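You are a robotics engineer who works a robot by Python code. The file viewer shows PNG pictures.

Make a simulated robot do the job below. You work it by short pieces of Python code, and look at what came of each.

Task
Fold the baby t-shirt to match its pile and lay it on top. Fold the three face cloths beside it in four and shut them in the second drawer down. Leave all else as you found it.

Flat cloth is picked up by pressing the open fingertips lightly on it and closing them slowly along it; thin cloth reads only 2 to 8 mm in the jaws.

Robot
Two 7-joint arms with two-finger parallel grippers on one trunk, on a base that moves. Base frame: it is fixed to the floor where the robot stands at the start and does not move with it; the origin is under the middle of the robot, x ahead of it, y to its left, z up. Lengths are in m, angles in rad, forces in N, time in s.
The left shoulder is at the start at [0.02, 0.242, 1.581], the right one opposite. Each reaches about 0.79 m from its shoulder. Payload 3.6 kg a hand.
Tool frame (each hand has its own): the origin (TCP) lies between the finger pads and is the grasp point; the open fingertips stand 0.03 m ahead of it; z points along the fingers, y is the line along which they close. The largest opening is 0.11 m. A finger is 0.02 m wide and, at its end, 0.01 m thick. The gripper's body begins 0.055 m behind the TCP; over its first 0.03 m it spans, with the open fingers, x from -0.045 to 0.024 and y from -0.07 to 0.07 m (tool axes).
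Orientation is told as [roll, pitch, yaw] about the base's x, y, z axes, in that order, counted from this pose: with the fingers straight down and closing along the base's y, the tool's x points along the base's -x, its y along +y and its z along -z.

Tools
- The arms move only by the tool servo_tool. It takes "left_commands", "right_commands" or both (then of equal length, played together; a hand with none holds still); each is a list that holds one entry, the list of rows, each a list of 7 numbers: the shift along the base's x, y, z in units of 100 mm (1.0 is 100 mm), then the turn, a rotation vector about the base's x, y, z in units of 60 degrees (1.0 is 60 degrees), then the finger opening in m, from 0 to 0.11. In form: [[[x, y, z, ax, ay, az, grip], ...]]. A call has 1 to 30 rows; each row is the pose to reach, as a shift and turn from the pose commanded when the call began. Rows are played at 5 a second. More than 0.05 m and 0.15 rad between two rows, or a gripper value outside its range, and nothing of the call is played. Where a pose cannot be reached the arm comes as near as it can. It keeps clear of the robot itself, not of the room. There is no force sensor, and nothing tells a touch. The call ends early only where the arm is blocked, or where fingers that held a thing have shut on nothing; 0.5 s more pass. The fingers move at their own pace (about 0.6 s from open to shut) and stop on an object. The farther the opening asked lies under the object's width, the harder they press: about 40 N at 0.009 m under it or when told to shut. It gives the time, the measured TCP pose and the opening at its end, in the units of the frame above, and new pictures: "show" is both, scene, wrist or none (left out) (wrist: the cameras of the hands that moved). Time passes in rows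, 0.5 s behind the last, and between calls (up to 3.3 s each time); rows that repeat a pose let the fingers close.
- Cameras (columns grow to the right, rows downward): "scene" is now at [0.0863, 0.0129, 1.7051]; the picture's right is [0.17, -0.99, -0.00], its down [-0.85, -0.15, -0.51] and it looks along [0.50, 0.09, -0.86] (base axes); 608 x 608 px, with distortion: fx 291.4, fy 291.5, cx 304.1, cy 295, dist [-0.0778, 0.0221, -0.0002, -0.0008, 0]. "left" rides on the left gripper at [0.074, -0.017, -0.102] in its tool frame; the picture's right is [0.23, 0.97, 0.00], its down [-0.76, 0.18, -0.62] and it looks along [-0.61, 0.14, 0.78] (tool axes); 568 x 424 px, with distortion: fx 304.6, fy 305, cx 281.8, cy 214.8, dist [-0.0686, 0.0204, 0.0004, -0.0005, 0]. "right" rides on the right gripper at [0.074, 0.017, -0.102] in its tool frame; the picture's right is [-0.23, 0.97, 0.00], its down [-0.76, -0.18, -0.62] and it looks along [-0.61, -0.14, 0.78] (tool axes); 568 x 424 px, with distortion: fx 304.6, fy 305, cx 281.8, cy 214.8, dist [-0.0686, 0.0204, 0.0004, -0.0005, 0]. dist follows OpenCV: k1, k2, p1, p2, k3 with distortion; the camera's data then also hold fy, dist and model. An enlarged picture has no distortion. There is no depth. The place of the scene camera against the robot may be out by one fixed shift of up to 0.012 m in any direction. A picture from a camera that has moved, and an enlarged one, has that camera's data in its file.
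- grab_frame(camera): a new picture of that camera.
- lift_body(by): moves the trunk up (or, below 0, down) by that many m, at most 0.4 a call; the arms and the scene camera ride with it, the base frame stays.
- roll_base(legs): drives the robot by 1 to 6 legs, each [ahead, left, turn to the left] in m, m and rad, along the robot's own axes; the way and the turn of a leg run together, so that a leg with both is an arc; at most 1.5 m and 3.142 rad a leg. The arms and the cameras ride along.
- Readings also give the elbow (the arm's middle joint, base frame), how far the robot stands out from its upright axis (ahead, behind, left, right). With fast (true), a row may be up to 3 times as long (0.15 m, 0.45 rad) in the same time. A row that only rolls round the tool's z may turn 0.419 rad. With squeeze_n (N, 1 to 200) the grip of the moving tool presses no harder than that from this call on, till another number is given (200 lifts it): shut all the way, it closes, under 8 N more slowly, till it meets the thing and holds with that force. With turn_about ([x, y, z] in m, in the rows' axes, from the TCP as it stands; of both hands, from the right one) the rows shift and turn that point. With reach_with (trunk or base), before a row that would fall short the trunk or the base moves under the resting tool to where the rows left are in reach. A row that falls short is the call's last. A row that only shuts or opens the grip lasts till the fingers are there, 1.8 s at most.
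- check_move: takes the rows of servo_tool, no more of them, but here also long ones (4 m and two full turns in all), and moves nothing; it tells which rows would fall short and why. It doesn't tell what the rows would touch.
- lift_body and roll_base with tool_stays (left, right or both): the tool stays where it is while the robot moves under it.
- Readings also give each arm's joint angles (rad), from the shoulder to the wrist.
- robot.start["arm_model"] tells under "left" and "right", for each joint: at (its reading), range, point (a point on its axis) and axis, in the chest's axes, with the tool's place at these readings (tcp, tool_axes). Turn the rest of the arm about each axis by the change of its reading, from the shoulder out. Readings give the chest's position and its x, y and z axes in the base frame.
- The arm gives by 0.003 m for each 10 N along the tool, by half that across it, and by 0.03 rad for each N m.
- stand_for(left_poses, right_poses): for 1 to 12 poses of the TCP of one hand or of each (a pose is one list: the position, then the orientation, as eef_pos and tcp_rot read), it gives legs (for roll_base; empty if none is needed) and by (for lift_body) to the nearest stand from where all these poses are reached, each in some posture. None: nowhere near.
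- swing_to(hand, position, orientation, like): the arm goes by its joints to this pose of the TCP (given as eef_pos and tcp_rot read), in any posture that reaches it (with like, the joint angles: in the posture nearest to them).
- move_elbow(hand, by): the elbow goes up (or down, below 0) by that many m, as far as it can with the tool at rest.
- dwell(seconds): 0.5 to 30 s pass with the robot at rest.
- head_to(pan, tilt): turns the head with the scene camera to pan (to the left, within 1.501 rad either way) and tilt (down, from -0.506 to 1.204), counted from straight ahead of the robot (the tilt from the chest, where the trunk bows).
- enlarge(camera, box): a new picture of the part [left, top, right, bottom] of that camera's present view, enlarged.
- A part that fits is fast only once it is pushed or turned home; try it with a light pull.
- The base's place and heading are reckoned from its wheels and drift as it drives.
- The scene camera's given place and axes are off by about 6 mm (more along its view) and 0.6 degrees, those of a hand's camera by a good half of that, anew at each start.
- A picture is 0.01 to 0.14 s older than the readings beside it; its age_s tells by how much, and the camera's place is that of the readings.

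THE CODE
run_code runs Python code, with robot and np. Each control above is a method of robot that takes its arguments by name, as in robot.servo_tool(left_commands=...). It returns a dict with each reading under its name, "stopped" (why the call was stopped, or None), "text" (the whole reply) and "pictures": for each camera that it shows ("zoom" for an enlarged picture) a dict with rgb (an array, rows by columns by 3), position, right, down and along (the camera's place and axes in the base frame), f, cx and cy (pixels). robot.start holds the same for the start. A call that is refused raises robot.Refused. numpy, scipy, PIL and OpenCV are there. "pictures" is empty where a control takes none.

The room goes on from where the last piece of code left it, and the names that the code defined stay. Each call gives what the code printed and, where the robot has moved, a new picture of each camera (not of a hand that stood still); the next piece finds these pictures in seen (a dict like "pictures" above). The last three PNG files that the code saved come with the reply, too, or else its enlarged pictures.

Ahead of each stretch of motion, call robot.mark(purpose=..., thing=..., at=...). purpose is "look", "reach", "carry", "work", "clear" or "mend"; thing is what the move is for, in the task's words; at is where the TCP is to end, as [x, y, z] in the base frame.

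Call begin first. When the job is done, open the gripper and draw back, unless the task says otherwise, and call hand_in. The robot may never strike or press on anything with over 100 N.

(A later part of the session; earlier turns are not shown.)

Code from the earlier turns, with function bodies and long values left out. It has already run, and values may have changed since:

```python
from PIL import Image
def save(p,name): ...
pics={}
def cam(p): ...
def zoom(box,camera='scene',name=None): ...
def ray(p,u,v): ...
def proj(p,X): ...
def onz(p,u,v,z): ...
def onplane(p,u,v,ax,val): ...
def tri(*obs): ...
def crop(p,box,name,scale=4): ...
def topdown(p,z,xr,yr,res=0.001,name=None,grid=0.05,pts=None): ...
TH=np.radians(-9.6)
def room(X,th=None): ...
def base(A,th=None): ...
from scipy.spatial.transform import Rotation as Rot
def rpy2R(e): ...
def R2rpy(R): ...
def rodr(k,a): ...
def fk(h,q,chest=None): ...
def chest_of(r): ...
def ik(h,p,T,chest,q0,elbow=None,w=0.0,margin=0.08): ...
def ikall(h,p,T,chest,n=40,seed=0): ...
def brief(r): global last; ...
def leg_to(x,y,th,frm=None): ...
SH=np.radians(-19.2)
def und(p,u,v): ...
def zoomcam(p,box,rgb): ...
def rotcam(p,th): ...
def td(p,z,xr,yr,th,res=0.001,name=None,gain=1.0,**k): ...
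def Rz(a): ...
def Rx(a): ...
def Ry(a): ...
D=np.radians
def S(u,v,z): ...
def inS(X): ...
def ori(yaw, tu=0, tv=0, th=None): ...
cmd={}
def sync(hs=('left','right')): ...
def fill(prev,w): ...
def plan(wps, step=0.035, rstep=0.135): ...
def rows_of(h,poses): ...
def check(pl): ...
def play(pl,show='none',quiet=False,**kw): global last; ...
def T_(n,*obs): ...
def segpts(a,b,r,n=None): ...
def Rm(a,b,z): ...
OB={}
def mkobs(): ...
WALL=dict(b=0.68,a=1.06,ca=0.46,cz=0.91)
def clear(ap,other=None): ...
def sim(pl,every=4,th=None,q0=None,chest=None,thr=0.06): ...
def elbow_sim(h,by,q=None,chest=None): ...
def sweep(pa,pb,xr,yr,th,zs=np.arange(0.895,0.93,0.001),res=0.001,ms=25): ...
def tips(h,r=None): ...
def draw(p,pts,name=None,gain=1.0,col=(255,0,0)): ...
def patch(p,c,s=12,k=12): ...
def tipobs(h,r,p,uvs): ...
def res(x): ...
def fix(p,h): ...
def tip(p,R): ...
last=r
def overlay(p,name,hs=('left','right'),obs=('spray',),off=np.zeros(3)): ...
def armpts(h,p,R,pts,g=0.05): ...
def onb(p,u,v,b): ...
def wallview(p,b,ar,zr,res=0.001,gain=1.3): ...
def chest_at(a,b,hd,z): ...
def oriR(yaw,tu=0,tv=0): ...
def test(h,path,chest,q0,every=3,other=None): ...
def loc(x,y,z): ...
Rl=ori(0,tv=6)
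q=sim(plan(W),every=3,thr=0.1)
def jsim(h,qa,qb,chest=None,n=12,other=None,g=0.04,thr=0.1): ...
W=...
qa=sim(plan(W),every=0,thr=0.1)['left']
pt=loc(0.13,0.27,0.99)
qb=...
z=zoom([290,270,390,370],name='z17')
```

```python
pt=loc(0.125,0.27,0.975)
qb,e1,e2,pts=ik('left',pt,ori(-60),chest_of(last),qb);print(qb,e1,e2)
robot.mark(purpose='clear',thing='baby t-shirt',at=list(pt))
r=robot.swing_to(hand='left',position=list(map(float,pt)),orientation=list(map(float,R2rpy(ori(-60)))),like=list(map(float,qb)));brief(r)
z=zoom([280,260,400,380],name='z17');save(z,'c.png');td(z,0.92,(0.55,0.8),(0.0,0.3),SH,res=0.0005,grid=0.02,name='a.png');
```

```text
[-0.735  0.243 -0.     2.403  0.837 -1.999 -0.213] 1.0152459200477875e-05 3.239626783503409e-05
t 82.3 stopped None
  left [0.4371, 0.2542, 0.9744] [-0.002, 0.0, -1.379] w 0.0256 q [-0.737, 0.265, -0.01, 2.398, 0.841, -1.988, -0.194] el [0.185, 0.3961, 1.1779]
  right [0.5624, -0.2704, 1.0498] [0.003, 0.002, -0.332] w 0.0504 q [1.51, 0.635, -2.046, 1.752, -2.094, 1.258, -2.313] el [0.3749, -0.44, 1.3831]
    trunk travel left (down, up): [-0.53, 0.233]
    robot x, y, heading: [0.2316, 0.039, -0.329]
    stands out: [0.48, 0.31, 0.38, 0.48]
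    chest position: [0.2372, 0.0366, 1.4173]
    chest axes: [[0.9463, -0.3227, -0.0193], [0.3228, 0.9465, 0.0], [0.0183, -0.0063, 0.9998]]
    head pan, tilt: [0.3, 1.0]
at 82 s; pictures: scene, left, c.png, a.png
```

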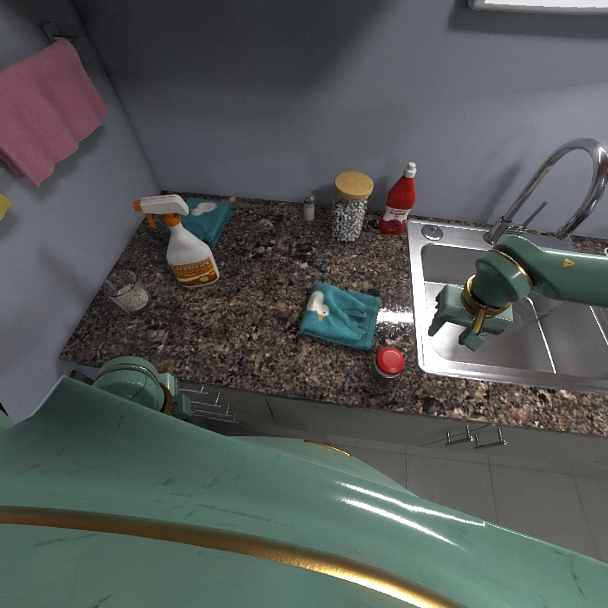

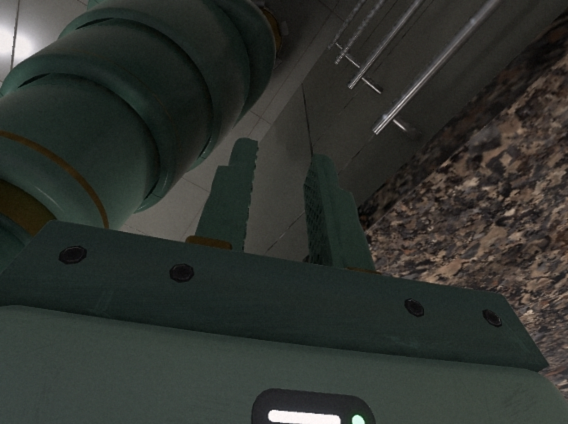

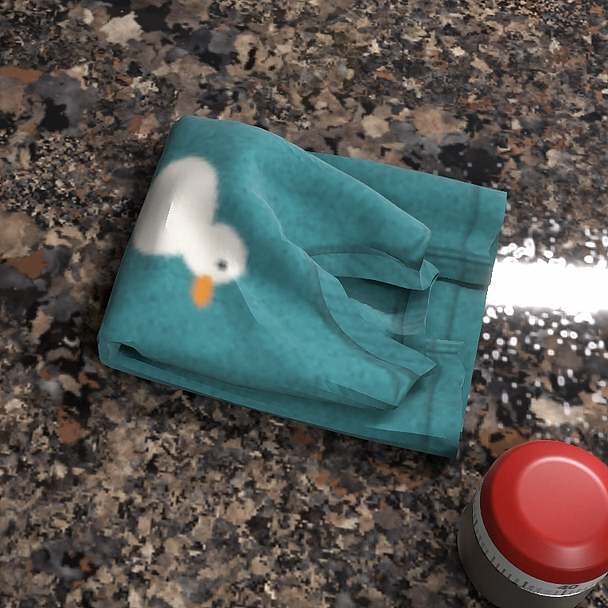

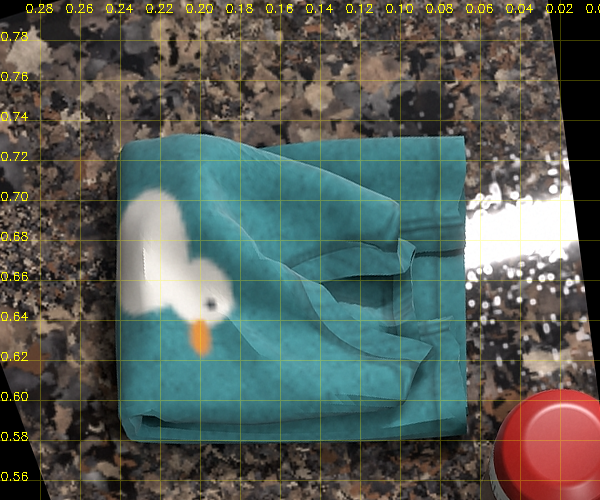

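```python
sync(('left',));cmd['left']=(cmd['left'][0],cmd['left'][1],0.026)
ph=S(0.66,0.19,1.06);pl=plan([{'right':(ph,ori(0),0.055)}])
q=sim(pl,every=0)['right'];ql=np.array(last['left_joint angles'])
ST=(0.21,0.275,62)
for t in np.linspace(0,1,8):
    ch=chest_at(0.222+(ST[0]-0.222)*t,0.077+(ST[1]-0.077)*t,-9.3+(ST[2]+9.3)*t,1.417)
    q,e1,e2,pts=ik('right',ph,ori(0),ch,q);p,R,ptl,_=fk('left',ql,ch)
    print(np.round(q,2),round(e1,3),room(pts[3]),{k:(round(float(v[0]),3),v[1]) for k,v in clear(armpts('left',p,R,ptl)).items() if v[0]<0.1})
for zt in (1.417,1.35):
    ch=chest_at(*ST,zt);q=ik('right',ph,ori(0),ch,q)[0]
    R1=oriR(-92,tu=12);R2=oriR(-92,tu=33);Rp=ori(0,tv=-10)
    test('right',[(ph,ori(0),0.055),(S(0.668,0.225,0.94),Rp),(S(0.668,0.19,1.14),ori(0),0),(Rm(0.84,0.27,1.16),oriR(-60)),(Rm(0.87,0.40,1.15),R1),(tip(Rm(0.86,0.48,1.10),R1),R1),(tip(Rm(0.935,0.48,1.04),R2),R2),(tip(Rm(0.98,0.48,0.97),R2),R2)],ch,q,every=4,other=ql)
```

```text
r 7 tcp [0.682 0.077 1.06 ] q [ 1.4  -0.17 -1.92  0.97 -1.96  1.43 -2.38] el [ 0.513 -0.135  1.352] 
clear: []
[ 1.41 -0.17 -1.92  0.97 -1.96  1.43 -2.38] 0.0 [ 0.514 -0.135  1.351] {}
[ 1.45  0.17 -1.93  1.32 -2.    1.38 -2.17] 0.0 [ 0.558 -0.158  1.364] {}
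[ 1.48  0.5  -1.96  1.6  -2.06  1.34 -2.02] 0.0 [ 0.594 -0.168  1.375] {}
[ 1.51  0.83 -2.02  1.83 -2.13  1.3  -1.91] 0.0 [ 0.618 -0.17   1.386] {}
[ 1.53  1.19 -2.09  2.02 -2.22  1.27 -1.86] 0.0 [ 0.629 -0.168  1.394] {'cloths': (0.079, 'wrist')}
[ 1.55  1.57 -2.15  2.16 -2.3   1.25 -1.9 ] 0.0 [ 0.619 -0.162  1.4  ] {'cloths': (0.064, 'wrist')}
[ 1.5   1.97 -2.17  2.24 -2.34  1.21 -2.03] 0.0 [ 0.588 -0.145  1.41 ] {'cloths': (0.057, 'wrist')}
[ 1.41  2.34 -2.2   2.23 -2.27  1.06 -2.18] 0.0 [ 0.555 -0.104  1.436] {'cloths': (0.058, 'wrist')}
r 0 tcp [0.686 0.086 1.03 ] q [ 1.48  2.23 -2.31  2.17 -2.36  1.07 -2.07] el [ 0.583 -0.092  1.416] 
r 4 tcp [0.695 0.105 0.973] q [ 1.33  1.82 -2.42  2.01 -2.38  0.85 -1.64] el [ 0.678 -0.014  1.41 ] 
r 8 tcp [0.691 0.082 1.107] q [ 1.15  2.32 -1.94  2.3  -2.11  1.03 -2.15] el [ 0.569 -0.089  1.491] 
r 12 tcp [0.747 0.149 1.147] q [ 1.17  2.17 -1.67  2.21 -2.    1.27 -1.87] el [ 0.612 -0.067  1.476] 
r 16 tcp [0.821 0.246 1.157] q [ 1.22  1.81 -1.51  1.9  -2.02  1.5  -1.46] el [0.69  0.003 1.435] 
r 20 tcp [0.858 0.348 1.154] q [ 1.26  1.5  -1.46  1.72 -2.21  1.57 -0.89] el [0.731 0.082 1.404] 
r 24 tcp [0.859 0.453 1.136] q [ 1.28  1.18 -1.46  1.51 -2.38  1.63 -0.57] el [0.746 0.179 1.376] 
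r 28 tcp [0.919 0.48  1.065] q [ 1.15  1.   -1.52  1.27 -2.72  1.36 -0.29] el [0.736 0.225 1.335] 
r 31 tcp [0.964 0.48  0.995] q [ 1.03  0.78 -1.45  0.75 -2.57  1.04 -0.4 ] el [0.708 0.275 1.29 ] 
clear: ['r spray 0.019 fore@31', 'r cloths 0.019 hand@25', 'r bwall 0.070 fing@31']
r 0 tcp [0.686 0.086 1.03 ] q [ 1.31  2.37 -2.03  2.31 -2.22  1.14 -2.19] el [ 0.557 -0.092  1.399] 
r 4 tcp [0.695 0.105 0.973] q [ 1.42  2.12 -2.23  2.2  -2.38  1.17 -1.98] el [ 0.62  -0.062  1.361] 
r 8 tcp [0.691 0.082 1.107] q [ 1.25  2.53 -1.73  2.38 -2.02  1.31 -2.41] el [ 0.516 -0.099  1.431] 
r 9 tcp [0.69  0.076 1.14 ] q [ 0.74  2.54 -1.57  2.36 -1.58  0.85 -2.39] el [ 0.547 -0.035  1.534] ERR 0.014 0.020
r 12 tcp [0.747 0.149 1.147] q [ 0.66  2.38 -1.28  2.26 -1.54  0.98 -1.95] el [ 0.596 -0.015  1.523] 
r 16 tcp [0.821 0.246 1.157] q [ 0.44  2.08 -0.83  1.96 -1.58  1.25 -1.47] el [0.676 0.033 1.48 ] 
r 20 tcp [0.858 0.348 1.154] q [-0.09  1.79 -0.07  1.79 -1.96  1.51 -0.88] el [0.728 0.085 1.41 ] 
r 24 tcp [0.859 0.453 1.136] q [-0.83  2.09  0.49  1.6  -1.82  1.29 -0.42] el [0.742 0.199 1.436] 
r 28 tcp [0.919 0.48  1.065] q [-1.12  2.28  0.45  1.45 -2.15  1.01  0.07] el [0.74  0.269 1.407] 
r 30 tcp [0.949 0.48  1.018] q [-1.12  2.54  0.02  1.37 -1.76  0.54  0.27] el [0.714 0.33  1.422] ERR 0.024 0.023
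r 31 tcp [0.964 0.48  0.995] q [-1.12  2.54 -0.02  1.37 -1.77  0.47  0.33] el [0.714 0.329 1.422] ERR 0.047 0.039
clear: ['r spray 0.047 hand@25', 'r cloths 0.019 hand@25', 'r shelf 0.058 upper@17', 'r bwall 0.070 fing@31']
at 82 s; pictures: none, as the robot has not moved
```

```python
robot.mark(purpose='reach',thing='baby t-shirt, folded end',at=list(S(0.668,0.225,0.94)))
ph=S(0.668,0.215,1.01)
pl=plan([{'right':(S(0.65,0.08,1.05),ori(0),0.055)},{'right':(ph,ori(0),0.055)}]);sim(pl,every=0);rr=check(pl)
if 'every row' in rr['text']:
    r=play(pl,show='wrist');pics['r6']=fix(r['pictures']['right'],'right');save(pics['r6'],'a.png')
    p1=Rm(0.19,0.10,0);p2=Rm(0.2,0.275,0);hd=TH+D(60)
    L=[leg_to(p1[0],p1[1],hd),leg_to(p2[0],p2[1],hd,frm=(p1[0],p1[1],hd))];print(L)
```

```text
r 9 tcp [0.695 0.101 1.01 ] q [ 1.2  -0.37 -1.8   0.51 -2.1   1.44 -2.6 ] el [ 0.484 -0.069  1.304] 
clear: []
check: every row is in reach
right t 84.9 at [0.694 0.1   1.01 ] err mm [-0.5 -0.8  0.1] rot [ 0.001 -0.003  0.003] w 0.0534 q [ 1.24 -0.37 -1.94  0.55 -1.94  1.38 -2.56] el [ 0.488 -0.072  1.311]
[[-0.0201614526284752, 0.03654529914871818, 1.208645943005142], [0.15655444566227683, 0.07883974596215565, 0.0]]
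at 85 s; pictures: scene, right, a.png
```

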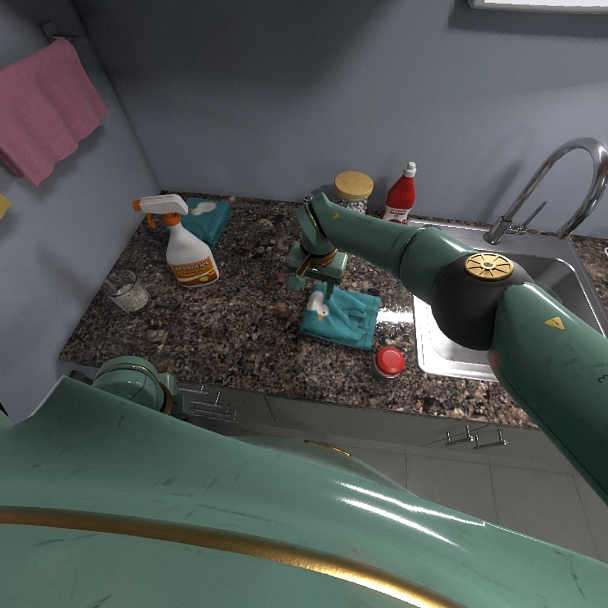

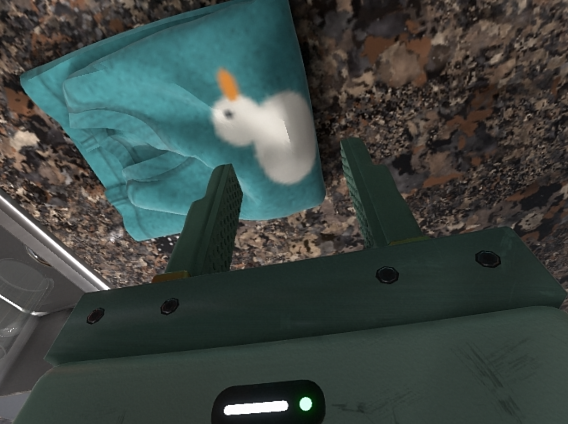

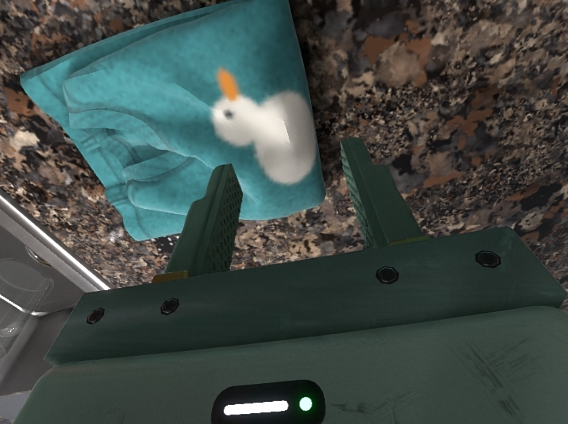

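```python
zs=dict(pics['z17']);zs['position']=np.array(zs['position'])+S(0.012,-0.009,0)
T_('eye',(zs,222,265),(pics['r6'],228,114));T_('beak',(zs,201,307),(pics['r6'],222,69));T_('hem corner',(zs,459,453),(pics['r6'],21,77))
r=robot.roll_base(legs=L,tool_stays='right');brief(r)
print(room([*r['robot x, y, heading'][:2],0]),np.degrees(r['robot x, y, heading'][2]-TH))
r=robot.head_to(pan=-0.95,tilt=0.75);last=r
```

```text
eye [ 0.669 -0.039  0.946] room [0.666 0.073 0.946] S [0.645 0.183 0.946] [0.0008, 0.0008]
beak [ 0.648 -0.027  0.944] room [0.644 0.081 0.944] S [0.621 0.188 0.944] [0.0011, 0.0011]
hem corner [ 0.584 -0.143  0.919] room [ 0.599 -0.044  0.919] S [0.598 0.057 0.919] [0.0001, 0.0001]
t 99.1 stopped None
  left [0.1104, 0.5071, 0.9745] [0.0, 0.0, -0.161] w 0.0256 q [-0.737, 0.267, -0.01, 2.4, 0.843, -1.99, -0.19] el [-0.11, 0.3199, 1.1781]
  right [0.7017, -0.0179, 1.0097] [0.007, 0.0, -0.34] w 0.0534 q [1.126, 1.951, -2.164, 2.065, -2.211, 0.695, -1.791] el [0.6199, -0.151, 1.444]
    trunk travel left (down, up): [-0.531, 0.232]
    robot x, y, heading: [0.2406, 0.2404, 0.886]
    stands out: [0.25, 0.31, 0.38, 0.6]
    chest position: [0.2454, 0.2437, 1.4173]
    chest axes: [[0.6305, 0.776, -0.0189], [-0.7761, 0.6306, 0.0001], [0.012, 0.0146, 0.9998]]
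    head pan, tilt: [0.3, 1.0]
[0.197 0.277 0.   ] 60.364060648590936
at 101 s; pictures: scene, left
```

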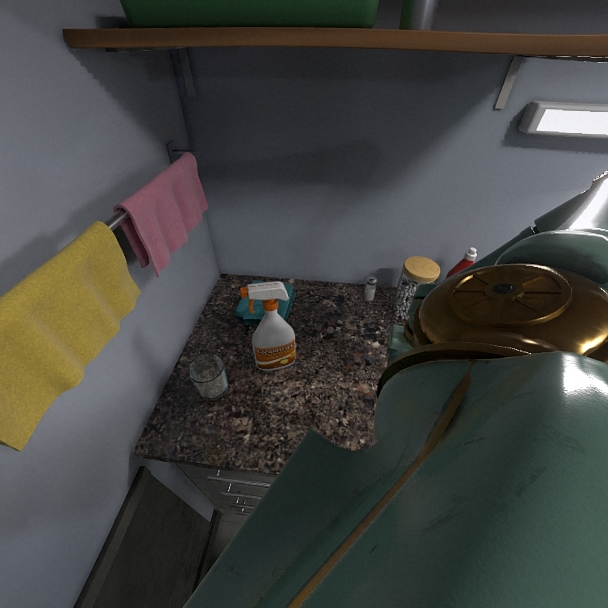

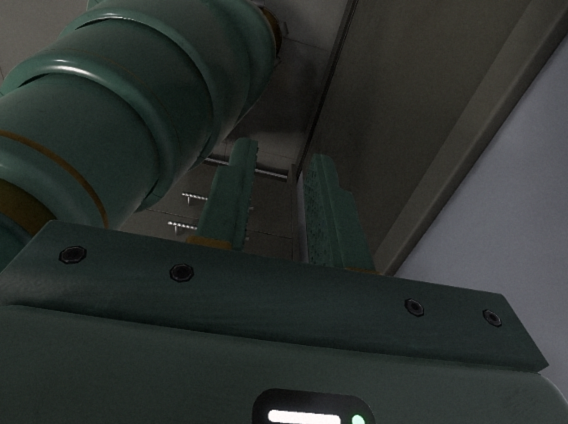

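```python
sync();pics['s7']=seen['scene']
pics['r7']=fix(robot.grab_frame(camera='right')['pictures']['right'],'right')
print('drift',sweep(pics['r7'],pics['r6'],(0.6,0.68),(0.25,0.29),SH,zs=[0.908],res=0.0005,ms=40))
a=td(pics['r7'],0.93,(0.56,0.78),(0.03,0.31),SH,res=0.0005,grid=0.02,name='b.png')
z=zoom([120,240,400,480],name='z18');td(z,0.91,(0.42,1.12),(0.1,0.72),TH,res=0.001,name='a.png',gain=1.5)
z=zoom([215,255,315,355],name='z19');td(z,0.947,(0.78,1.08),(0.33,0.63),TH,res=0.0005,name='c.png',gain=1.6);
```

```text
drift [(0.908, 0.97, -3, 8)]
at 101 s; pictures: b.png, a.png, c.png
```

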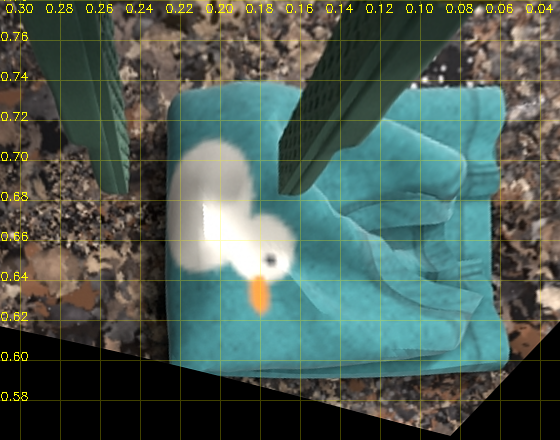

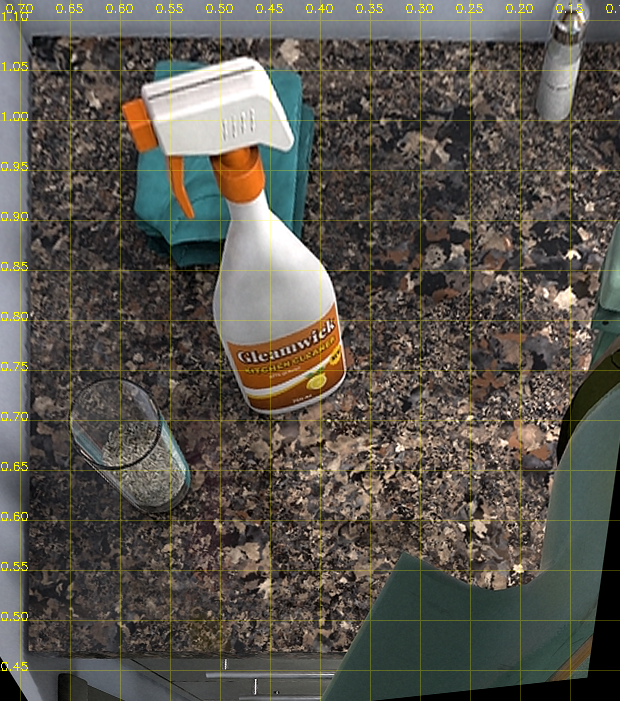

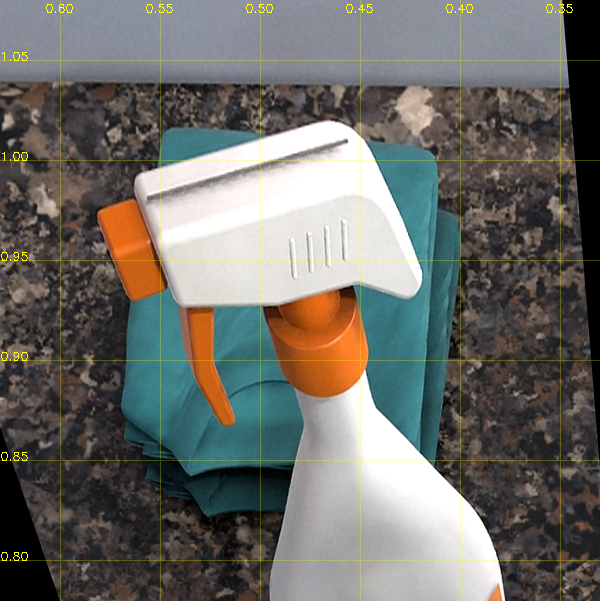

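```python
cmd['right']=(cmd['right'][0],cmd['right'][1],0.053)
Rp=ori(0,tv=-10)
W=[{'right':(tip(S(0.666,0.231,0.955),Rp),Rp,0.047)},{'right':(tip(S(0.666,0.222,0.928),Rp),),'n':2},{'right':(tip(S(0.666,0.220,0.9125),Rp),),'n':2}]
pl=plan(W,step=0.02);sim(pl,every=0);rr=check(pl)
if 'every row' in rr['text']:
    r=play(pl,show='wrist')
```

```text
r 5 tcp [0.694 0.111 0.942] q [ 1.09  1.6  -2.27  1.88 -2.31  0.74 -1.51] el [0.695 0.028 1.394] 
clear: []
check: every row is in reach
right t 102.5 at [0.694 0.111 0.944] err mm [-0.1  0.3  2.4] rot [-0.     0.    -0.002] w 0.0473 q [ 1.06  1.61 -2.24  1.88 -2.31  0.74 -1.52] el [0.694 0.026 1.396]
at 103 s; pictures: scene, right
```

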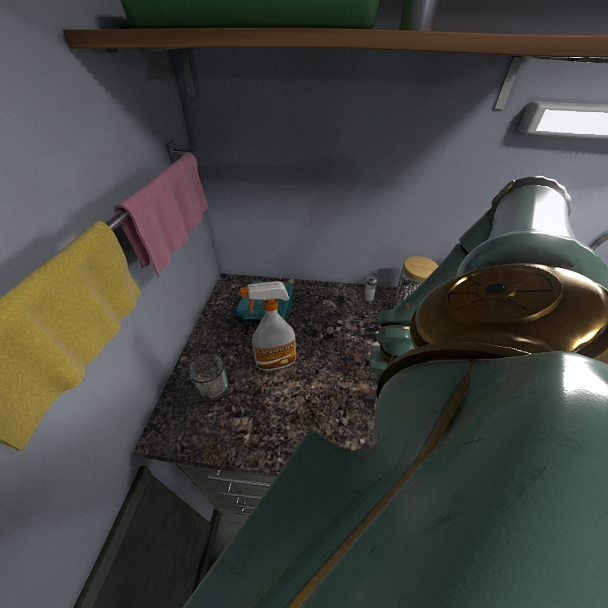

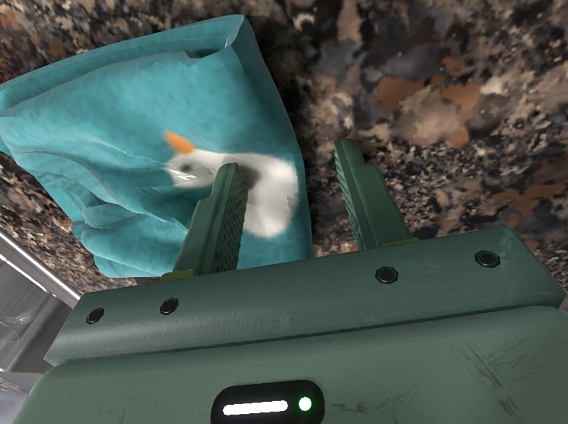

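```python
W=[{'right':(tip(S(0.666,0.204,0.913),Rp),Rp,0.013),'n':7},{'right':(tip(S(0.666,0.202,0.9135),Rp),Rp,0.0),'n':3}]
r=play(plan(W),show='wrist');z=zoom([100,0,400,260],'right')
```

```text
right t 109.4 at [0.691 0.096 0.946] err mm [-0.2  2.3  3. ] rot [-0.003 -0.003  0.   ] w 0.0076 q [ 1.03  1.64 -2.24  1.89 -2.33  0.71 -1.51] el [0.69  0.018 1.401]
at 109 s; pictures: scene, right, 141_zoom.png
```

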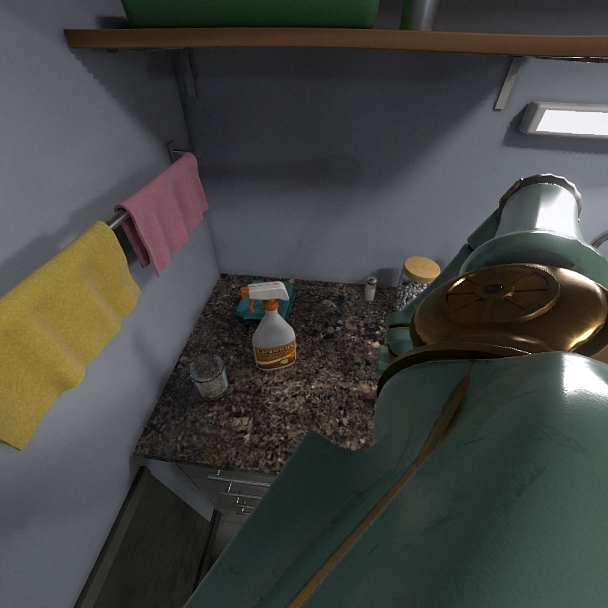

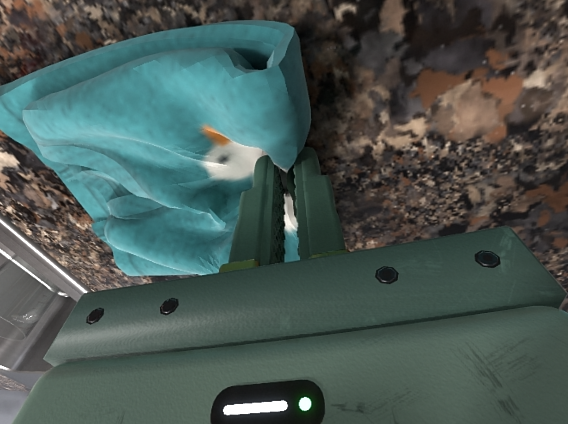

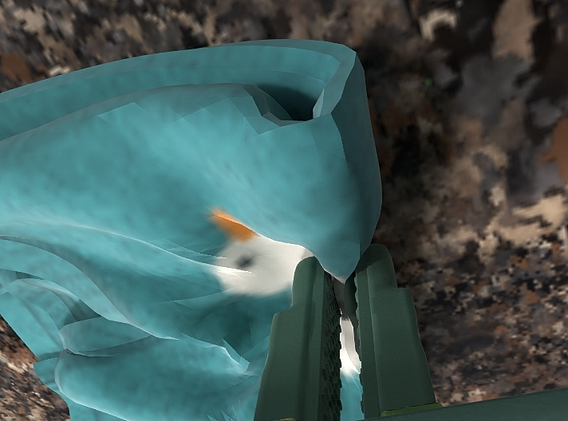

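```python
robot.mark(purpose='carry',thing='folded baby t-shirt to its pile',at=list(Rm(0.965,0.48,0.995)))
W=[{'right':(S(0.668,0.205,1.0),ori(0,tv=-5))},{'right':(S(0.68,0.23,1.08),ori(0))},{'right':(Rm(0.77,0.17,1.145),ori(-25))},{'right':(Rm(0.86,0.29,1.155),oriR(-92,tu=8))}]
pl=plan(W,step=0.025,rstep=0.12);sim(pl,every=4);rr=check(pl)
if 'every row' in rr['text']:
    r=play(pl,show='both');z=zoom([260,190,420,350],name='z20')
```

```text
r 0 tcp [0.692 0.092 0.962] q [ 1.05  1.72 -2.22  1.94 -2.31  0.71 -1.58] el [0.679 0.002 1.414] 
r 4 tcp [0.701 0.102 1.04 ] q [ 1.03  1.99 -1.99  2.12 -2.16  0.83 -1.88] el [ 0.631 -0.047  1.462] 
r 8 tcp [0.733 0.136 1.106] q [ 1.05  2.07 -1.73  2.15 -1.99  1.05 -1.93] el [ 0.617 -0.057  1.478] 
r 12 tcp [0.78  0.183 1.146] q [ 1.1   1.97 -1.53  2.03 -1.96  1.3  -1.66] el [ 0.64  -0.039  1.463] 
r 16 tcp [0.82  0.237 1.151] q [ 1.14  1.8  -1.47  1.91 -2.05  1.39 -1.18] el [ 0.673 -0.005  1.438] 
r 20 tcp [0.86  0.29  1.155] q [ 1.18  1.61 -1.41  1.73 -2.17  1.51 -0.75] el [0.702 0.042 1.415] 
clear: []
check: every row is in reach
right t 114.4 at [0.86  0.29  1.156] err mm [-0.1  0.4  0.6] rot [-0.001 -0.003 -0.   ] w 0.0043 q [ 1.07  1.61 -1.31  1.74 -2.17  1.51 -0.74] el [0.703 0.042 1.417]
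at 115 s; pictures: scene, right, 145_zoom.png
```

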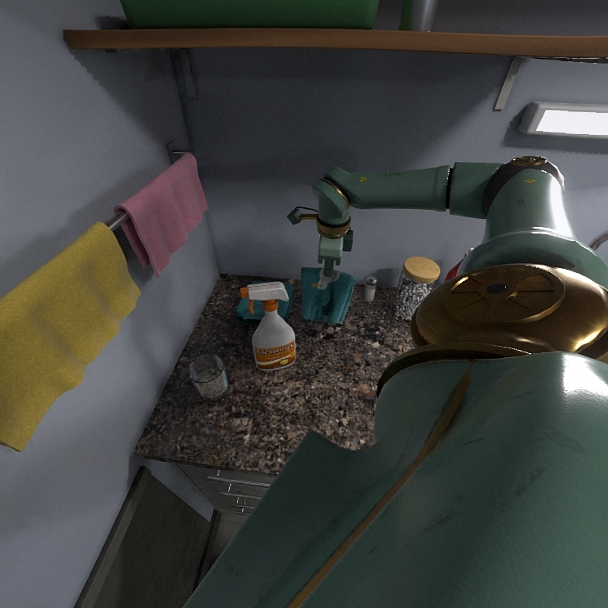

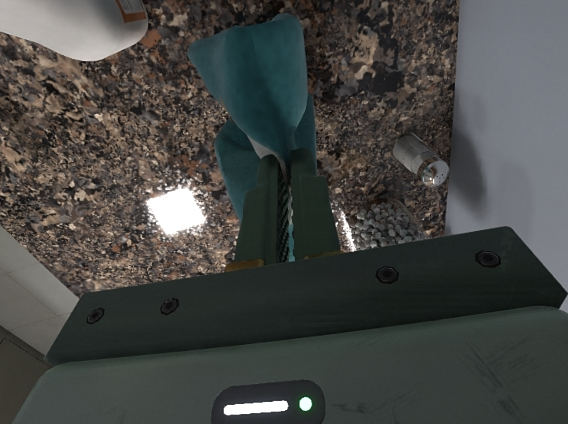

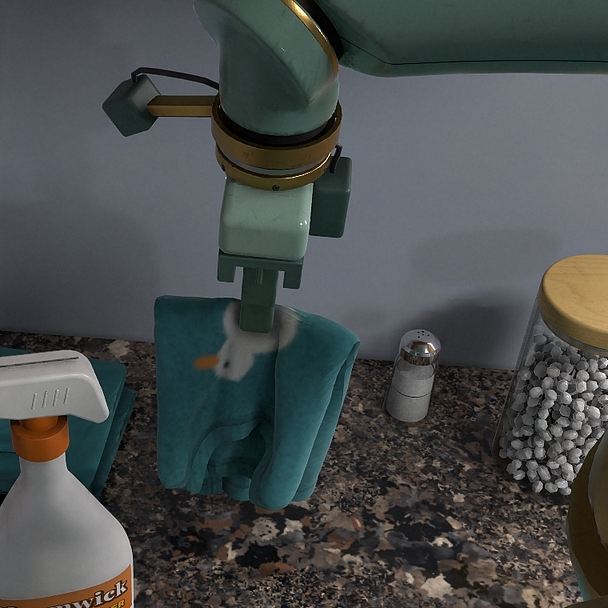

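```python
pics['r8']=fix(seen['right'],'right');z=pics['z20']
tp=tips('right');print(proj(z,tp),[room(t) for t in tp])
zr=rotcam(z,TH)
for n,uv in [('tl',(156,297)),('tr',(360,338)),('bl',(162,484)),('br',(308,497)),('bm',(270,511)),('tip',(257,332))]: print(n,onplane(zr,*uv,0,0.852))
for uv in [(459,10),(453,120)]: print('wall',room(onz(pics['r8'],*uv,0.909)))
print(sweep(pics['r8'],pics['z18'],(0.93,1.03),(0.23,0.32),TH,zs=[0.905,0.91,0.915],ms=30))
print(sweep(pics['r8'],pics['z18'],(0.66,0.76),(0.18,0.3),TH,zs=[0.905,0.91,0.915],ms=30))
print(sweep(pics['r8'],pics['z11'],(0.66,0.76),(0.18,0.3),TH,zs=[0.91],ms=30))
print(sweep(pics['r8'],pics['z5'],(0.93,1.03),(0.23,0.32),TH,zs=[0.91],ms=30))
td(pics['r8'],0.91,(0.6,1.12),(0.1,0.5),TH,res=0.001,name='a.png');
```

```text
[[261.264 313.279]
 [259.921 324.474]
 [290.906 327.379]
 [291.982 316.126]
 [261.835 308.524]
 [263.146 297.604]
 [293.488 300.372]
 [292.439 311.347]] [array([0.862, 0.3  , 1.126]), array([0.853, 0.301, 1.124]), array([0.852, 0.281, 1.124]), array([0.862, 0.281, 1.126]), array([0.867, 0.3  , 1.126]), array([0.877, 0.3  , 1.128]), array([0.876, 0.28 , 1.128]), array([0.866, 0.28 , 1.126])]
tl [0.852 0.368 1.141]
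tr [0.852 0.236 1.119]
bl [0.852 0.365 0.965]
br [0.852 0.256 0.964]
bm [0.852 0.282 0.945]
tip [0.852 0.302 1.118]
wall [1.094 0.295 0.909]
wall [1.095 0.167 0.909]
[(0.905, 0.91, -8, 18), (0.91, 0.93, -12, 16), (0.915, 0.94, -15, 15)]
[(0.905, 0.55, -5, 18), (0.91, 0.55, -10, 16), (0.915, 0.54, -15, 15)]
[(0.91, 0.34, 8, 3)]
[(0.91, 0.91, -26, 8)]
at 115 s; pictures: a.png
```

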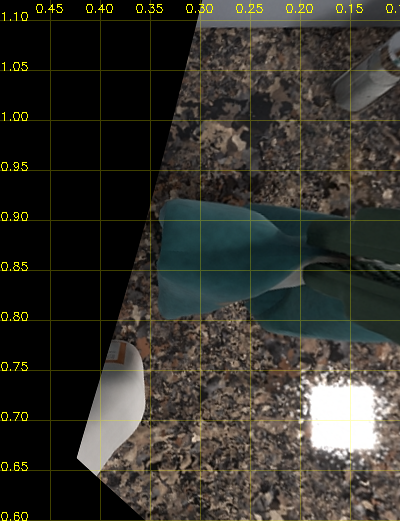

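```python
mkobs()
for k in ['spray','jar','salt','glass','timer','soap']: OB[k][:,:3]+=Rm(0.017,-0.005,0)
OB['shelf']=np.vstack([segpts(Rm(a,-0.08,1.558),Rm(a,0.67,1.558),0.012) for a in (0.775,0.82,0.87,0.92,0.97)])
WALL.update(a=1.085,b=0.672,ca=0.475)
def laypath(tu):
    P=[(0.86,0.478,1.12,8),(0.89,0.475,1.085,10),(0.93,0.472,1.05,0.6*tu),(0.97,0.469,1.01,tu),(0.993,0.467,0.972,tu)]
    return [(tip(Rm(a,b,z),oriR(-94.5,tu=t)),oriR(-94.5,tu=t)) for a,b,z,t in P]
def evalp(ch,path,q):
    worst={};e=0;cur=path[0]
    for w in path[1:]:
        rv=Rot.from_matrix(w[1]@cur[1].T).as_rotvec()
        for t in (0.33,0.66,1):
            p=cur[0]+(w[0]-cur[0])*t;R=Rot.from_rotvec(rv*t).as_matrix()@cur[1]
            q,e1,e2,pts=ik('right',p,R,ch,q);e=max(e,e1)
            for o,v in clear(armpts('right',p,R,pts,0.01)).items(): worst[o]=min(worst.get(o,1),v[0])
        cur=w
    return round(e,3),np.round(q,2),room(pts[3]),{o:round(float(v),3) for o,v in worst.items() if v<0.06}
q0=np.array(last['right_joint angles']);ch0=chest_of(last)
for st in [(0.197,0.277,60.4,1.36),(0.197,0.277,60.4,1.3),(0.197,0.277,60.4,1.24),(0.225,0.24,75,1.417),(0.225,0.24,75,1.35),(0.24,0.22,82,1.417),(0.24,0.26,82,1.417),(0.24,0.22,82,1.35)]:
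    q=q0.copy()
    for t in np.linspace(0,1,6):
        s=np.array([0.197,0.277,60.4,1.417])*(1-t)+np.array(st)*t;ch=chest_at(*s);q=ik('right',cmd['right'][0],cmd['right'][1],ch,q)[0]
    for tu in (12,22,32):
        print(st,tu,*evalp(ch,[cmd['right'][:2],(Rm(0.87,0.40,1.155),oriR(-94,tu=8))]+laypath(tu),q))
```

```text
(0.197, 0.277, 60.4, 1.36) 12 0.016 [ 1.26  0.57 -1.09  0.11 -2.36  1.3  -1.28] [0.683 0.345 1.275] {'spray': 0.028, 'cloths': 0.022, 'bwall': 0.055}
(0.197, 0.277, 60.4, 1.36) 22 0.0 [ 1.1   0.77 -1.08  0.62 -2.55  1.29 -0.9 ] [0.705 0.278 1.251] {'spray': 0.014, 'cloths': 0.022}
(0.197, 0.277, 60.4, 1.36) 32 0.0 [ 1.01  0.86 -1.13  0.88 -2.73  1.24 -0.59] [0.71  0.246 1.243] {'spray': 0.001, 'cloths': 0.022}
(0.197, 0.277, 60.4, 1.3) 12 0.0 [ 1.24  0.77 -0.92  0.53 -2.64  1.6  -1.21] [0.717 0.295 1.221] {'spray': 0.008, 'cloths': 0.022, 'bwall': 0.055}
(0.197, 0.277, 60.4, 1.3) 22 0.0 [ 1.09  0.9  -0.92  0.91 -2.73  1.55 -0.94] [0.723 0.248 1.202] {'spray': 0.01, 'cloths': 0.022}
(0.197, 0.277, 60.4, 1.3) 32 0.0 [ 1.12  1.   -1.16  1.11 -2.75  1.42 -0.62] [0.73  0.224 1.212] {'spray': 0.005, 'cloths': 0.022}
(0.197, 0.277, 60.4, 1.24) 12 0.0 [ 1.29  0.92 -0.91  0.82 -2.71  1.83 -1.21] [0.739 0.267 1.176] {'spray': 0.013, 'cloths': 0.022, 'bwall': 0.055}
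(0.197, 0.277, 60.4, 1.24) 22 0.0 [ 1.19  1.02 -0.93  1.1  -2.75  1.73 -0.97] [0.741 0.233 1.166] {'spray': 0.017, 'cloths': 0.022}
(0.197, 0.277, 60.4, 1.24) 32 0.0 [ 1.26  1.11 -1.2   1.28 -2.74  1.58 -0.68] [0.745 0.21  1.181] {'spray': 0.01, 'cloths': 0.022}
(0.225, 0.24, 75, 1.417) 12 0.0 [ 0.94  0.96 -1.23  0.51 -2.06  1.19 -0.95] [0.74  0.301 1.303] {'spray': 0.048, 'cloths': 0.022, 'shelf': 0.041, 'bwall': 0.055}
(0.225, 0.24, 75, 1.417) 22 0.0 [ 0.87  1.08 -1.28  0.85 -2.28  1.08 -0.53] [0.753 0.264 1.31 ] {'spray': 0.048, 'cloths': 0.022, 'shelf': 0.041}
(0.225, 0.24, 75, 1.417) 32 0.0 [ 0.84  1.12 -1.34  1.02 -2.56  1.06 -0.2 ] [0.756 0.252 1.311] {'spray': 0.037, 'cloths': 0.022, 'shelf': 0.041}
(0.225, 0.24, 75, 1.35) 12 0.0 [ 0.91  1.18 -1.05  0.9  -2.26  1.4  -0.86] [0.768 0.255 1.268] {'spray': 0.048, 'cloths': 0.022, 'bwall': 0.055}
(0.225, 0.24, 75, 1.35) 22 0.0 [ 0.85  1.25 -1.09  1.13 -2.42  1.3  -0.56] [0.771 0.233 1.273] {'spray': 0.048, 'cloths': 0.022}
(0.225, 0.24, 75, 1.35) 32 0.0 [ 0.81  1.28 -1.14  1.27 -2.64  1.27 -0.3 ] [0.772 0.223 1.274] {'spray': 0.034, 'cloths': 0.022}
(0.24, 0.22, 82, 1.417) 12 0.0 [ 0.85  1.2  -1.35  0.78 -1.9   1.09 -0.73] [0.775 0.28  1.326] {'spray': 0.048, 'cloths': 0.022, 'shelf': 0.018, 'bwall': 0.055}
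(0.24, 0.22, 82, 1.417) 22 0.0 [ 0.82  1.26 -1.4   1.01 -2.18  1.   -0.34] [0.781 0.263 1.335] {'spray': 0.048, 'cloths': 0.022, 'shelf': 0.018}
(0.24, 0.22, 82, 1.417) 32 0.0 [ 0.8   1.27 -1.44  1.15 -2.51  1.01 -0.02] [0.782 0.258 1.335] {'spray': 0.048, 'cloths': 0.022, 'shelf': 0.018}
(0.24, 0.26, 82, 1.417) 12 0.0 [ 0.84  1.33 -1.48  0.95 -1.8   0.98 -0.65] [0.787 0.288 1.348] {'spray': 0.048, 'cloths': 0.022, 'shelf': 0.01, 'bwall': 0.055}
(0.24, 0.26, 82, 1.417) 22 0.0 [ 0.83  1.37 -1.52  1.15 -2.13  0.9  -0.25] [0.789 0.276 1.356] {'spray': 0.048, 'cloths': 0.022, 'shelf': 0.01}
(0.24, 0.26, 82, 1.417) 32 0.0 [ 0.8   1.38 -1.55  1.27 -2.51  0.94  0.1 ] [0.789 0.273 1.355] {'spray': 0.048, 'cloths': 0.022, 'shelf': 0.01}
(0.24, 0.22, 82, 1.35) 12 0.0 [ 0.85  1.38 -1.19  1.06 -2.05  1.27 -0.69] [0.792 0.249 1.298] {'spray': 0.048, 'cloths': 0.022, 'bwall': 0.055}
(0.24, 0.22, 82, 1.35) 22 0.0 [ 0.82  1.43 -1.23  1.25 -2.27  1.18 -0.38] [0.794 0.236 1.305] {'spray': 0.048, 'cloths': 0.022}
(0.24, 0.22, 82, 1.35) 32 0.0 [ 0.79  1.44 -1.27  1.38 -2.55  1.19 -0.11] [0.795 0.232 1.306] {'spray': 0.048, 'cloths': 0.022}
at 115 s; pictures: none, as the robot has not moved
```

```python
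p2=Rm(0.225,0.24,0);r=robot.roll_base(legs=[leg_to(p2[0],p2[1],TH+D(75))],tool_stays='right');brief(r);sync()
cmd['right']=(cmd['right'][0],cmd['right'][1],0.0)
LP=laypath(20)
pl=plan([{'right':(Rm(0.868,0.39,1.155),oriR(-94,tu=8))},{'right':LP[0]}],step=0.025);sim(pl,every=0);rr=check(pl)
if 'every row' in rr['text'] and not r['stopped']:
    r=play(pl,show='both');pics['r9']=fix(r['pictures']['right'],'right')
```

```text
t 120.9 stopped None
  left [0.0684, 0.4245, 0.9748] [0.0, 0.0, 0.096] w 0.0256 q [-0.735, 0.267, -0.01, 2.396, 0.841, -1.986, -0.192] el [-0.097, 0.1879, 1.179]
  right [0.8969, 0.1447, 1.155] [0.142, 0.009, -1.77] w 0.0043 q [1.08, 1.972, -1.501, 1.957, -2.047, 1.283, -0.531] el [0.7329, -0.0749, 1.466]
    trunk travel left (down, up): [-0.532, 0.232]
    robot x, y, heading: [0.2656, 0.1985, 1.145]
    stands out: [0.31, 0.33, 0.38, 0.65]
    chest position: [0.2662, 0.2042, 1.4184]
    chest axes: [[0.4119, 0.911, -0.0188], [-0.9112, 0.412, 0.0003], [0.008, 0.017, 0.9998]]
    head pan, tilt: [-0.948, 0.75]
r 7 tcp [0.856 0.478 1.15 ] q [ 1.13  1.41 -1.29  1.59 -2.29  1.66 -0.47] el [0.779 0.198 1.39 ] 
clear: ['r spray 0.045 hand@4', 'r cloths 0.022 hand@7', 'r shelf 0.038 upper@0']
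check: every row is in reach
right t 123.2 at [0.855 0.477 1.15 ] err mm [-0.5 -0.6  0.2] rot [ 0.003 -0.002  0.002] w 0.0043 q [ 1.09  1.41 -1.24  1.6  -2.3   1.66 -0.48] el [0.779 0.197 1.389]
at 123 s; pictures: scene, right, left
```

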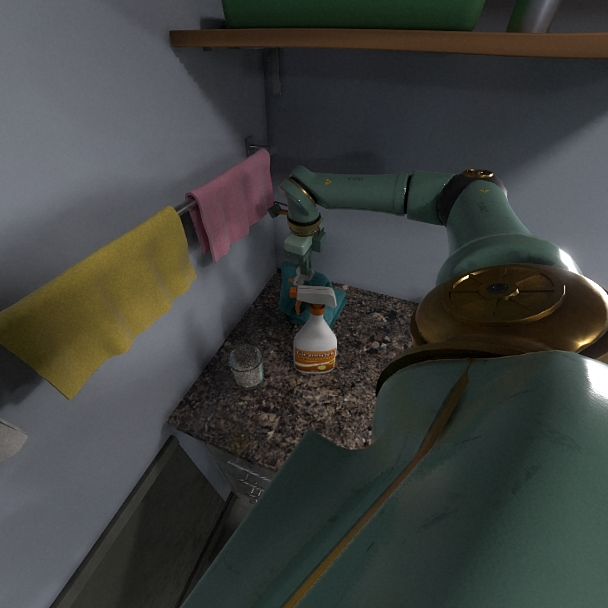

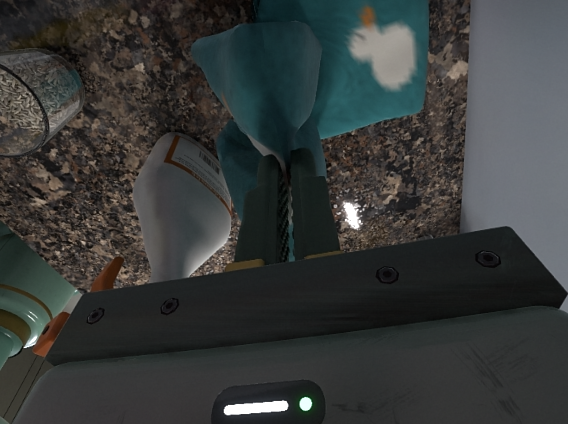

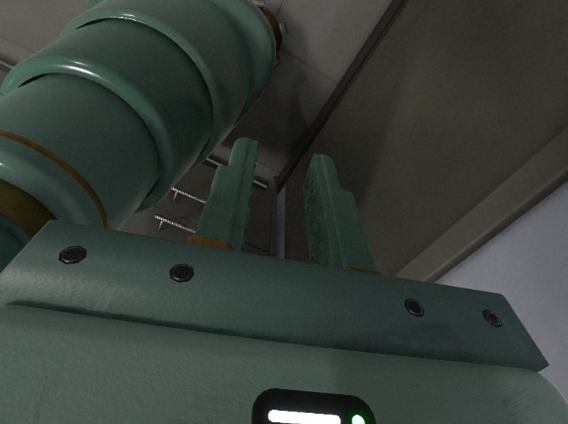

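```python
td(pics['r9'],0.947,(0.72,1.1),(0.3,0.6),TH,res=0.0006,name='a.png',gain=1.8,grid=0.025)
z=zoom([250,220,370,340],name='z21');Image.fromarray(np.clip(z['rgb']*1.7,0,255).astype(np.uint8)).save('b.png')
print(sweep(pics['r9'],pics['r8'],(1.0,1.08),(0.25,0.3),TH,zs=[0.905,0.91],ms=30))
zs=dict(pics['z14']);
T_('beak',(pics['r9'],368,15),(pics['z14'],*proj(rotcam(pics['z14'],TH),[0.958,0.52,0.947])[0]))
```

```text
[(0.905, 0.93, -4, 4), (0.91, 0.93, -4, 2)]
beak [1.035 0.345 0.951] room [0.963 0.513 0.951] S [0.864 0.667 0.951] [0.0094, 0.0094]
at 127 s; pictures: a.png, b.png
```

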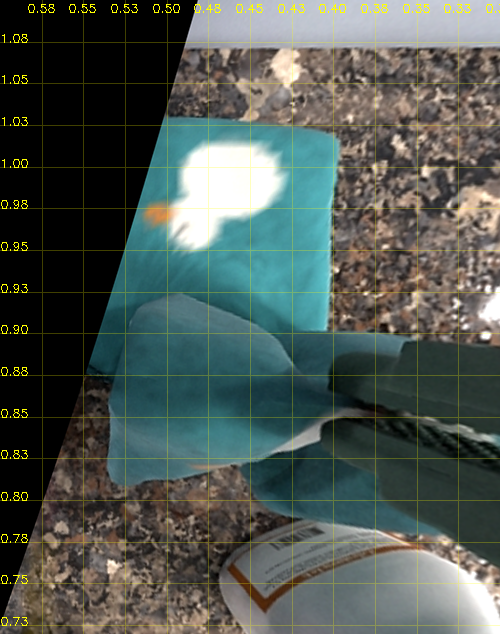

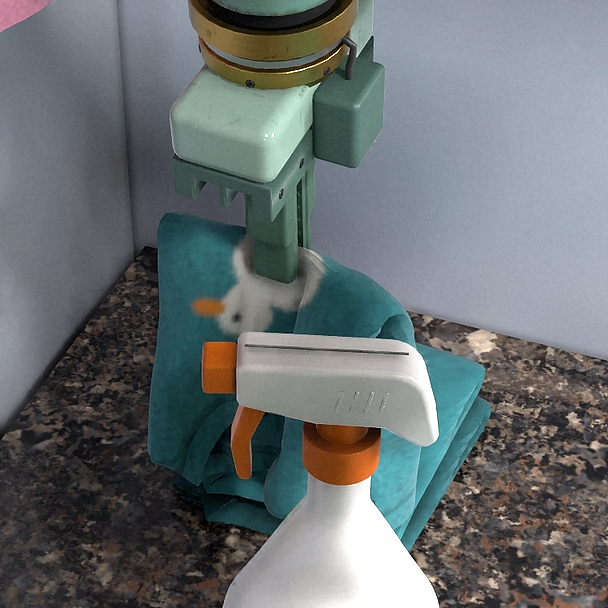

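```python
P=[(0.85,0.478,1.108,1),(0.862,0.477,1.094,2),(0.89,0.475,1.076,6),(0.93,0.473,1.047,12),(0.968,0.471,1.012,17),(0.99,0.47,0.985,18)]
W=[{'right':(tip(Rm(a,b,z),oriR(-94.5,tu=t)),oriR(-94.5,tu=t))} for a,b,z,t in P]
pl=plan(W,step=0.016);sim(pl,every=0);rr=check(pl)
```

```text
r 14 tcp [0.981 0.47  1.014] q [ 0.9   1.09 -1.27  0.83 -2.21  1.15 -0.65] el [0.757 0.267 1.318] 
clear: ['r spray 0.046 hand@0', 'r cloths 0.022 hand@0']
check: every row is in reach
at 130 s; pictures: scene
```

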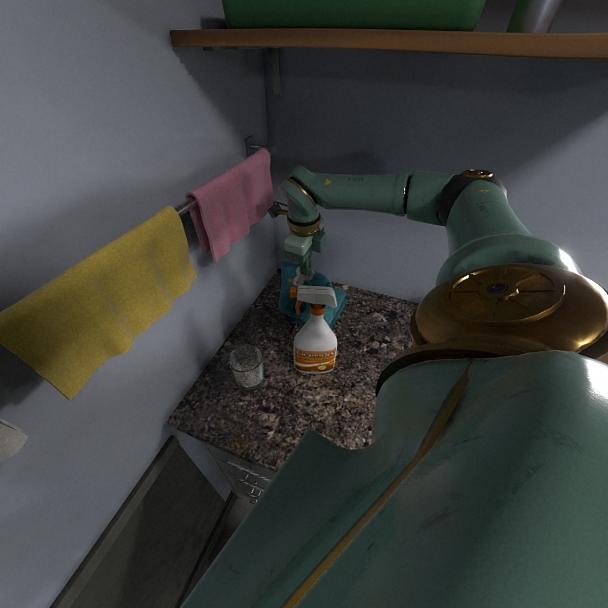

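```python
r=play(pl,show='both');pics['r10']=fix(r['pictures']['right'],'right')
td(pics['r10'],0.955,(0.78,1.1),(0.33,0.6),TH,res=0.0006,name='a.png',gain=1.8,grid=0.025)
z=zoom([260,240,370,350],name='z21');Image.fromarray(np.clip(z['rgb']*1.7,0,255).astype(np.uint8)).save('b.png')
```

```text
right t 136.8 at [0.981 0.47  1.013] err mm [ 0.3  0.3 -0.5] rot [ 0.003  0.004 -0.001] w 0.0042 q [ 0.92  1.1  -1.32  0.82 -2.17  1.13 -0.64] el [0.757 0.268 1.32 ]
at 137 s; pictures: scene, right, a.png, b.png
```

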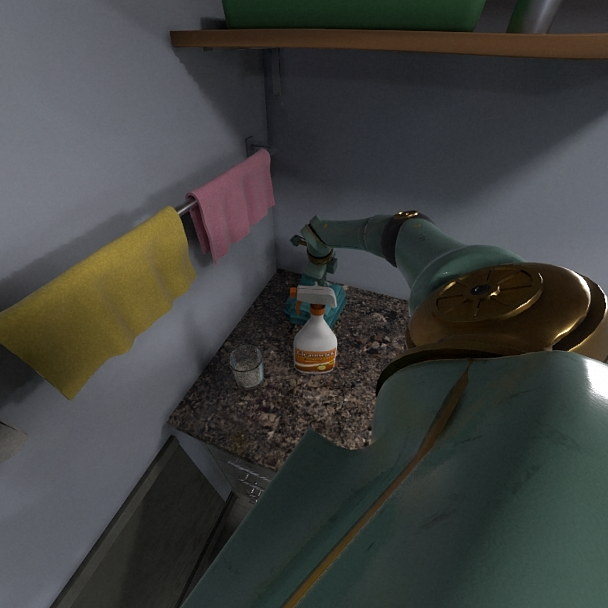

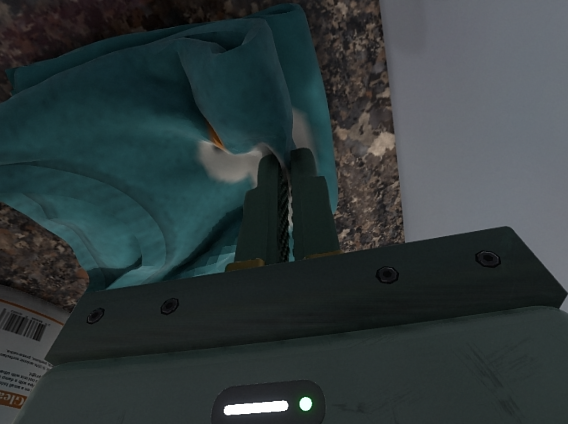

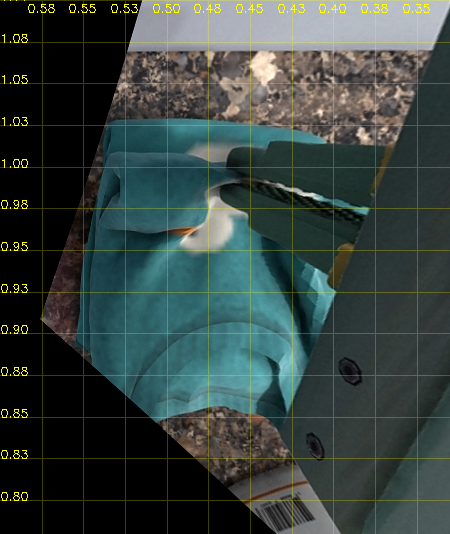

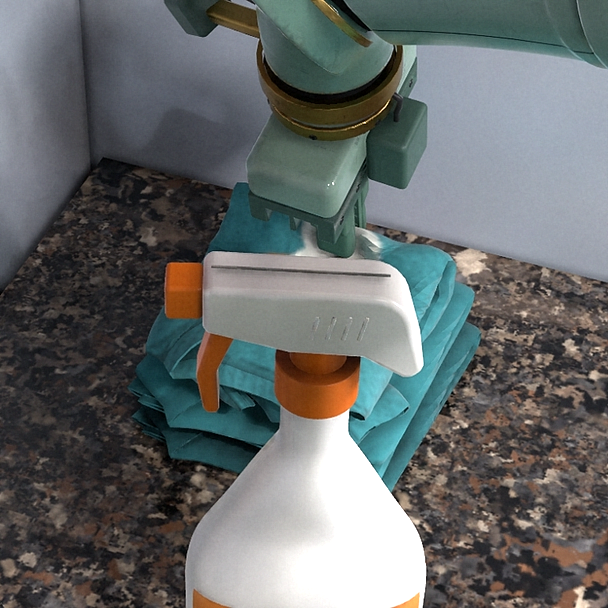

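```python
R2=oriR(-94.5,tu=18);R3=oriR(-94.5,tu=22)
r=play(plan([{'right':(tip(Rm(0.997,0.47,0.975),R2),R2),'n':2}]),quiet=True)
robot.mark(purpose='clear',thing='baby t-shirt',at=list(Rm(0.95,0.45,1.11)))
W=[{'right':(tip(Rm(1.013,0.469,0.981),R2),R2,0.038),'n':4},{'right':(tip(Rm(1.024,0.468,0.997),R3),R3),'n':2},{'right':(tip(Rm(1.02,0.468,1.035),R3),R3),'n':2},{'right':(Rm(0.95,0.44,1.11),oriR(-94.5,tu=10))}]
pl=plan(W,step=0.025);sim(pl,every=0);rr=check(pl)
if 'every row' in rr['text']:
    r=play(pl,show='both');pics['r11']=fix(r['pictures']['right'],'right')
    td(pics['r11'],0.965,(0.78,1.1),(0.33,0.6),TH,res=0.0006,name='a.png',gain=1.8,grid=0.025)
    z=zoom([260,240,370,350],name='z21');Image.fromarray(np.clip(z['rgb']*1.7,0,255).astype(np.uint8)).save('b.png')
```

```text
r 11 tcp [0.95 0.44 1.11] q [ 1.06  1.39 -1.33  1.24 -2.14  1.43 -0.7 ] el [0.778 0.201 1.382] 
clear: ['r cloths 0.052 hand@9', 'r bwall 0.031 fing@5']
check: every row is in reach
right t 140.6 at [0.95  0.439 1.11 ] err mm [-0.3 -0.8  0.3] rot [0.003 0.    0.001] w 0.0382 q [ 1.05  1.39 -1.32  1.24 -2.14  1.43 -0.7 ] el [0.778 0.2   1.382]
at 141 s; pictures: scene, right, a.png, b.png
```

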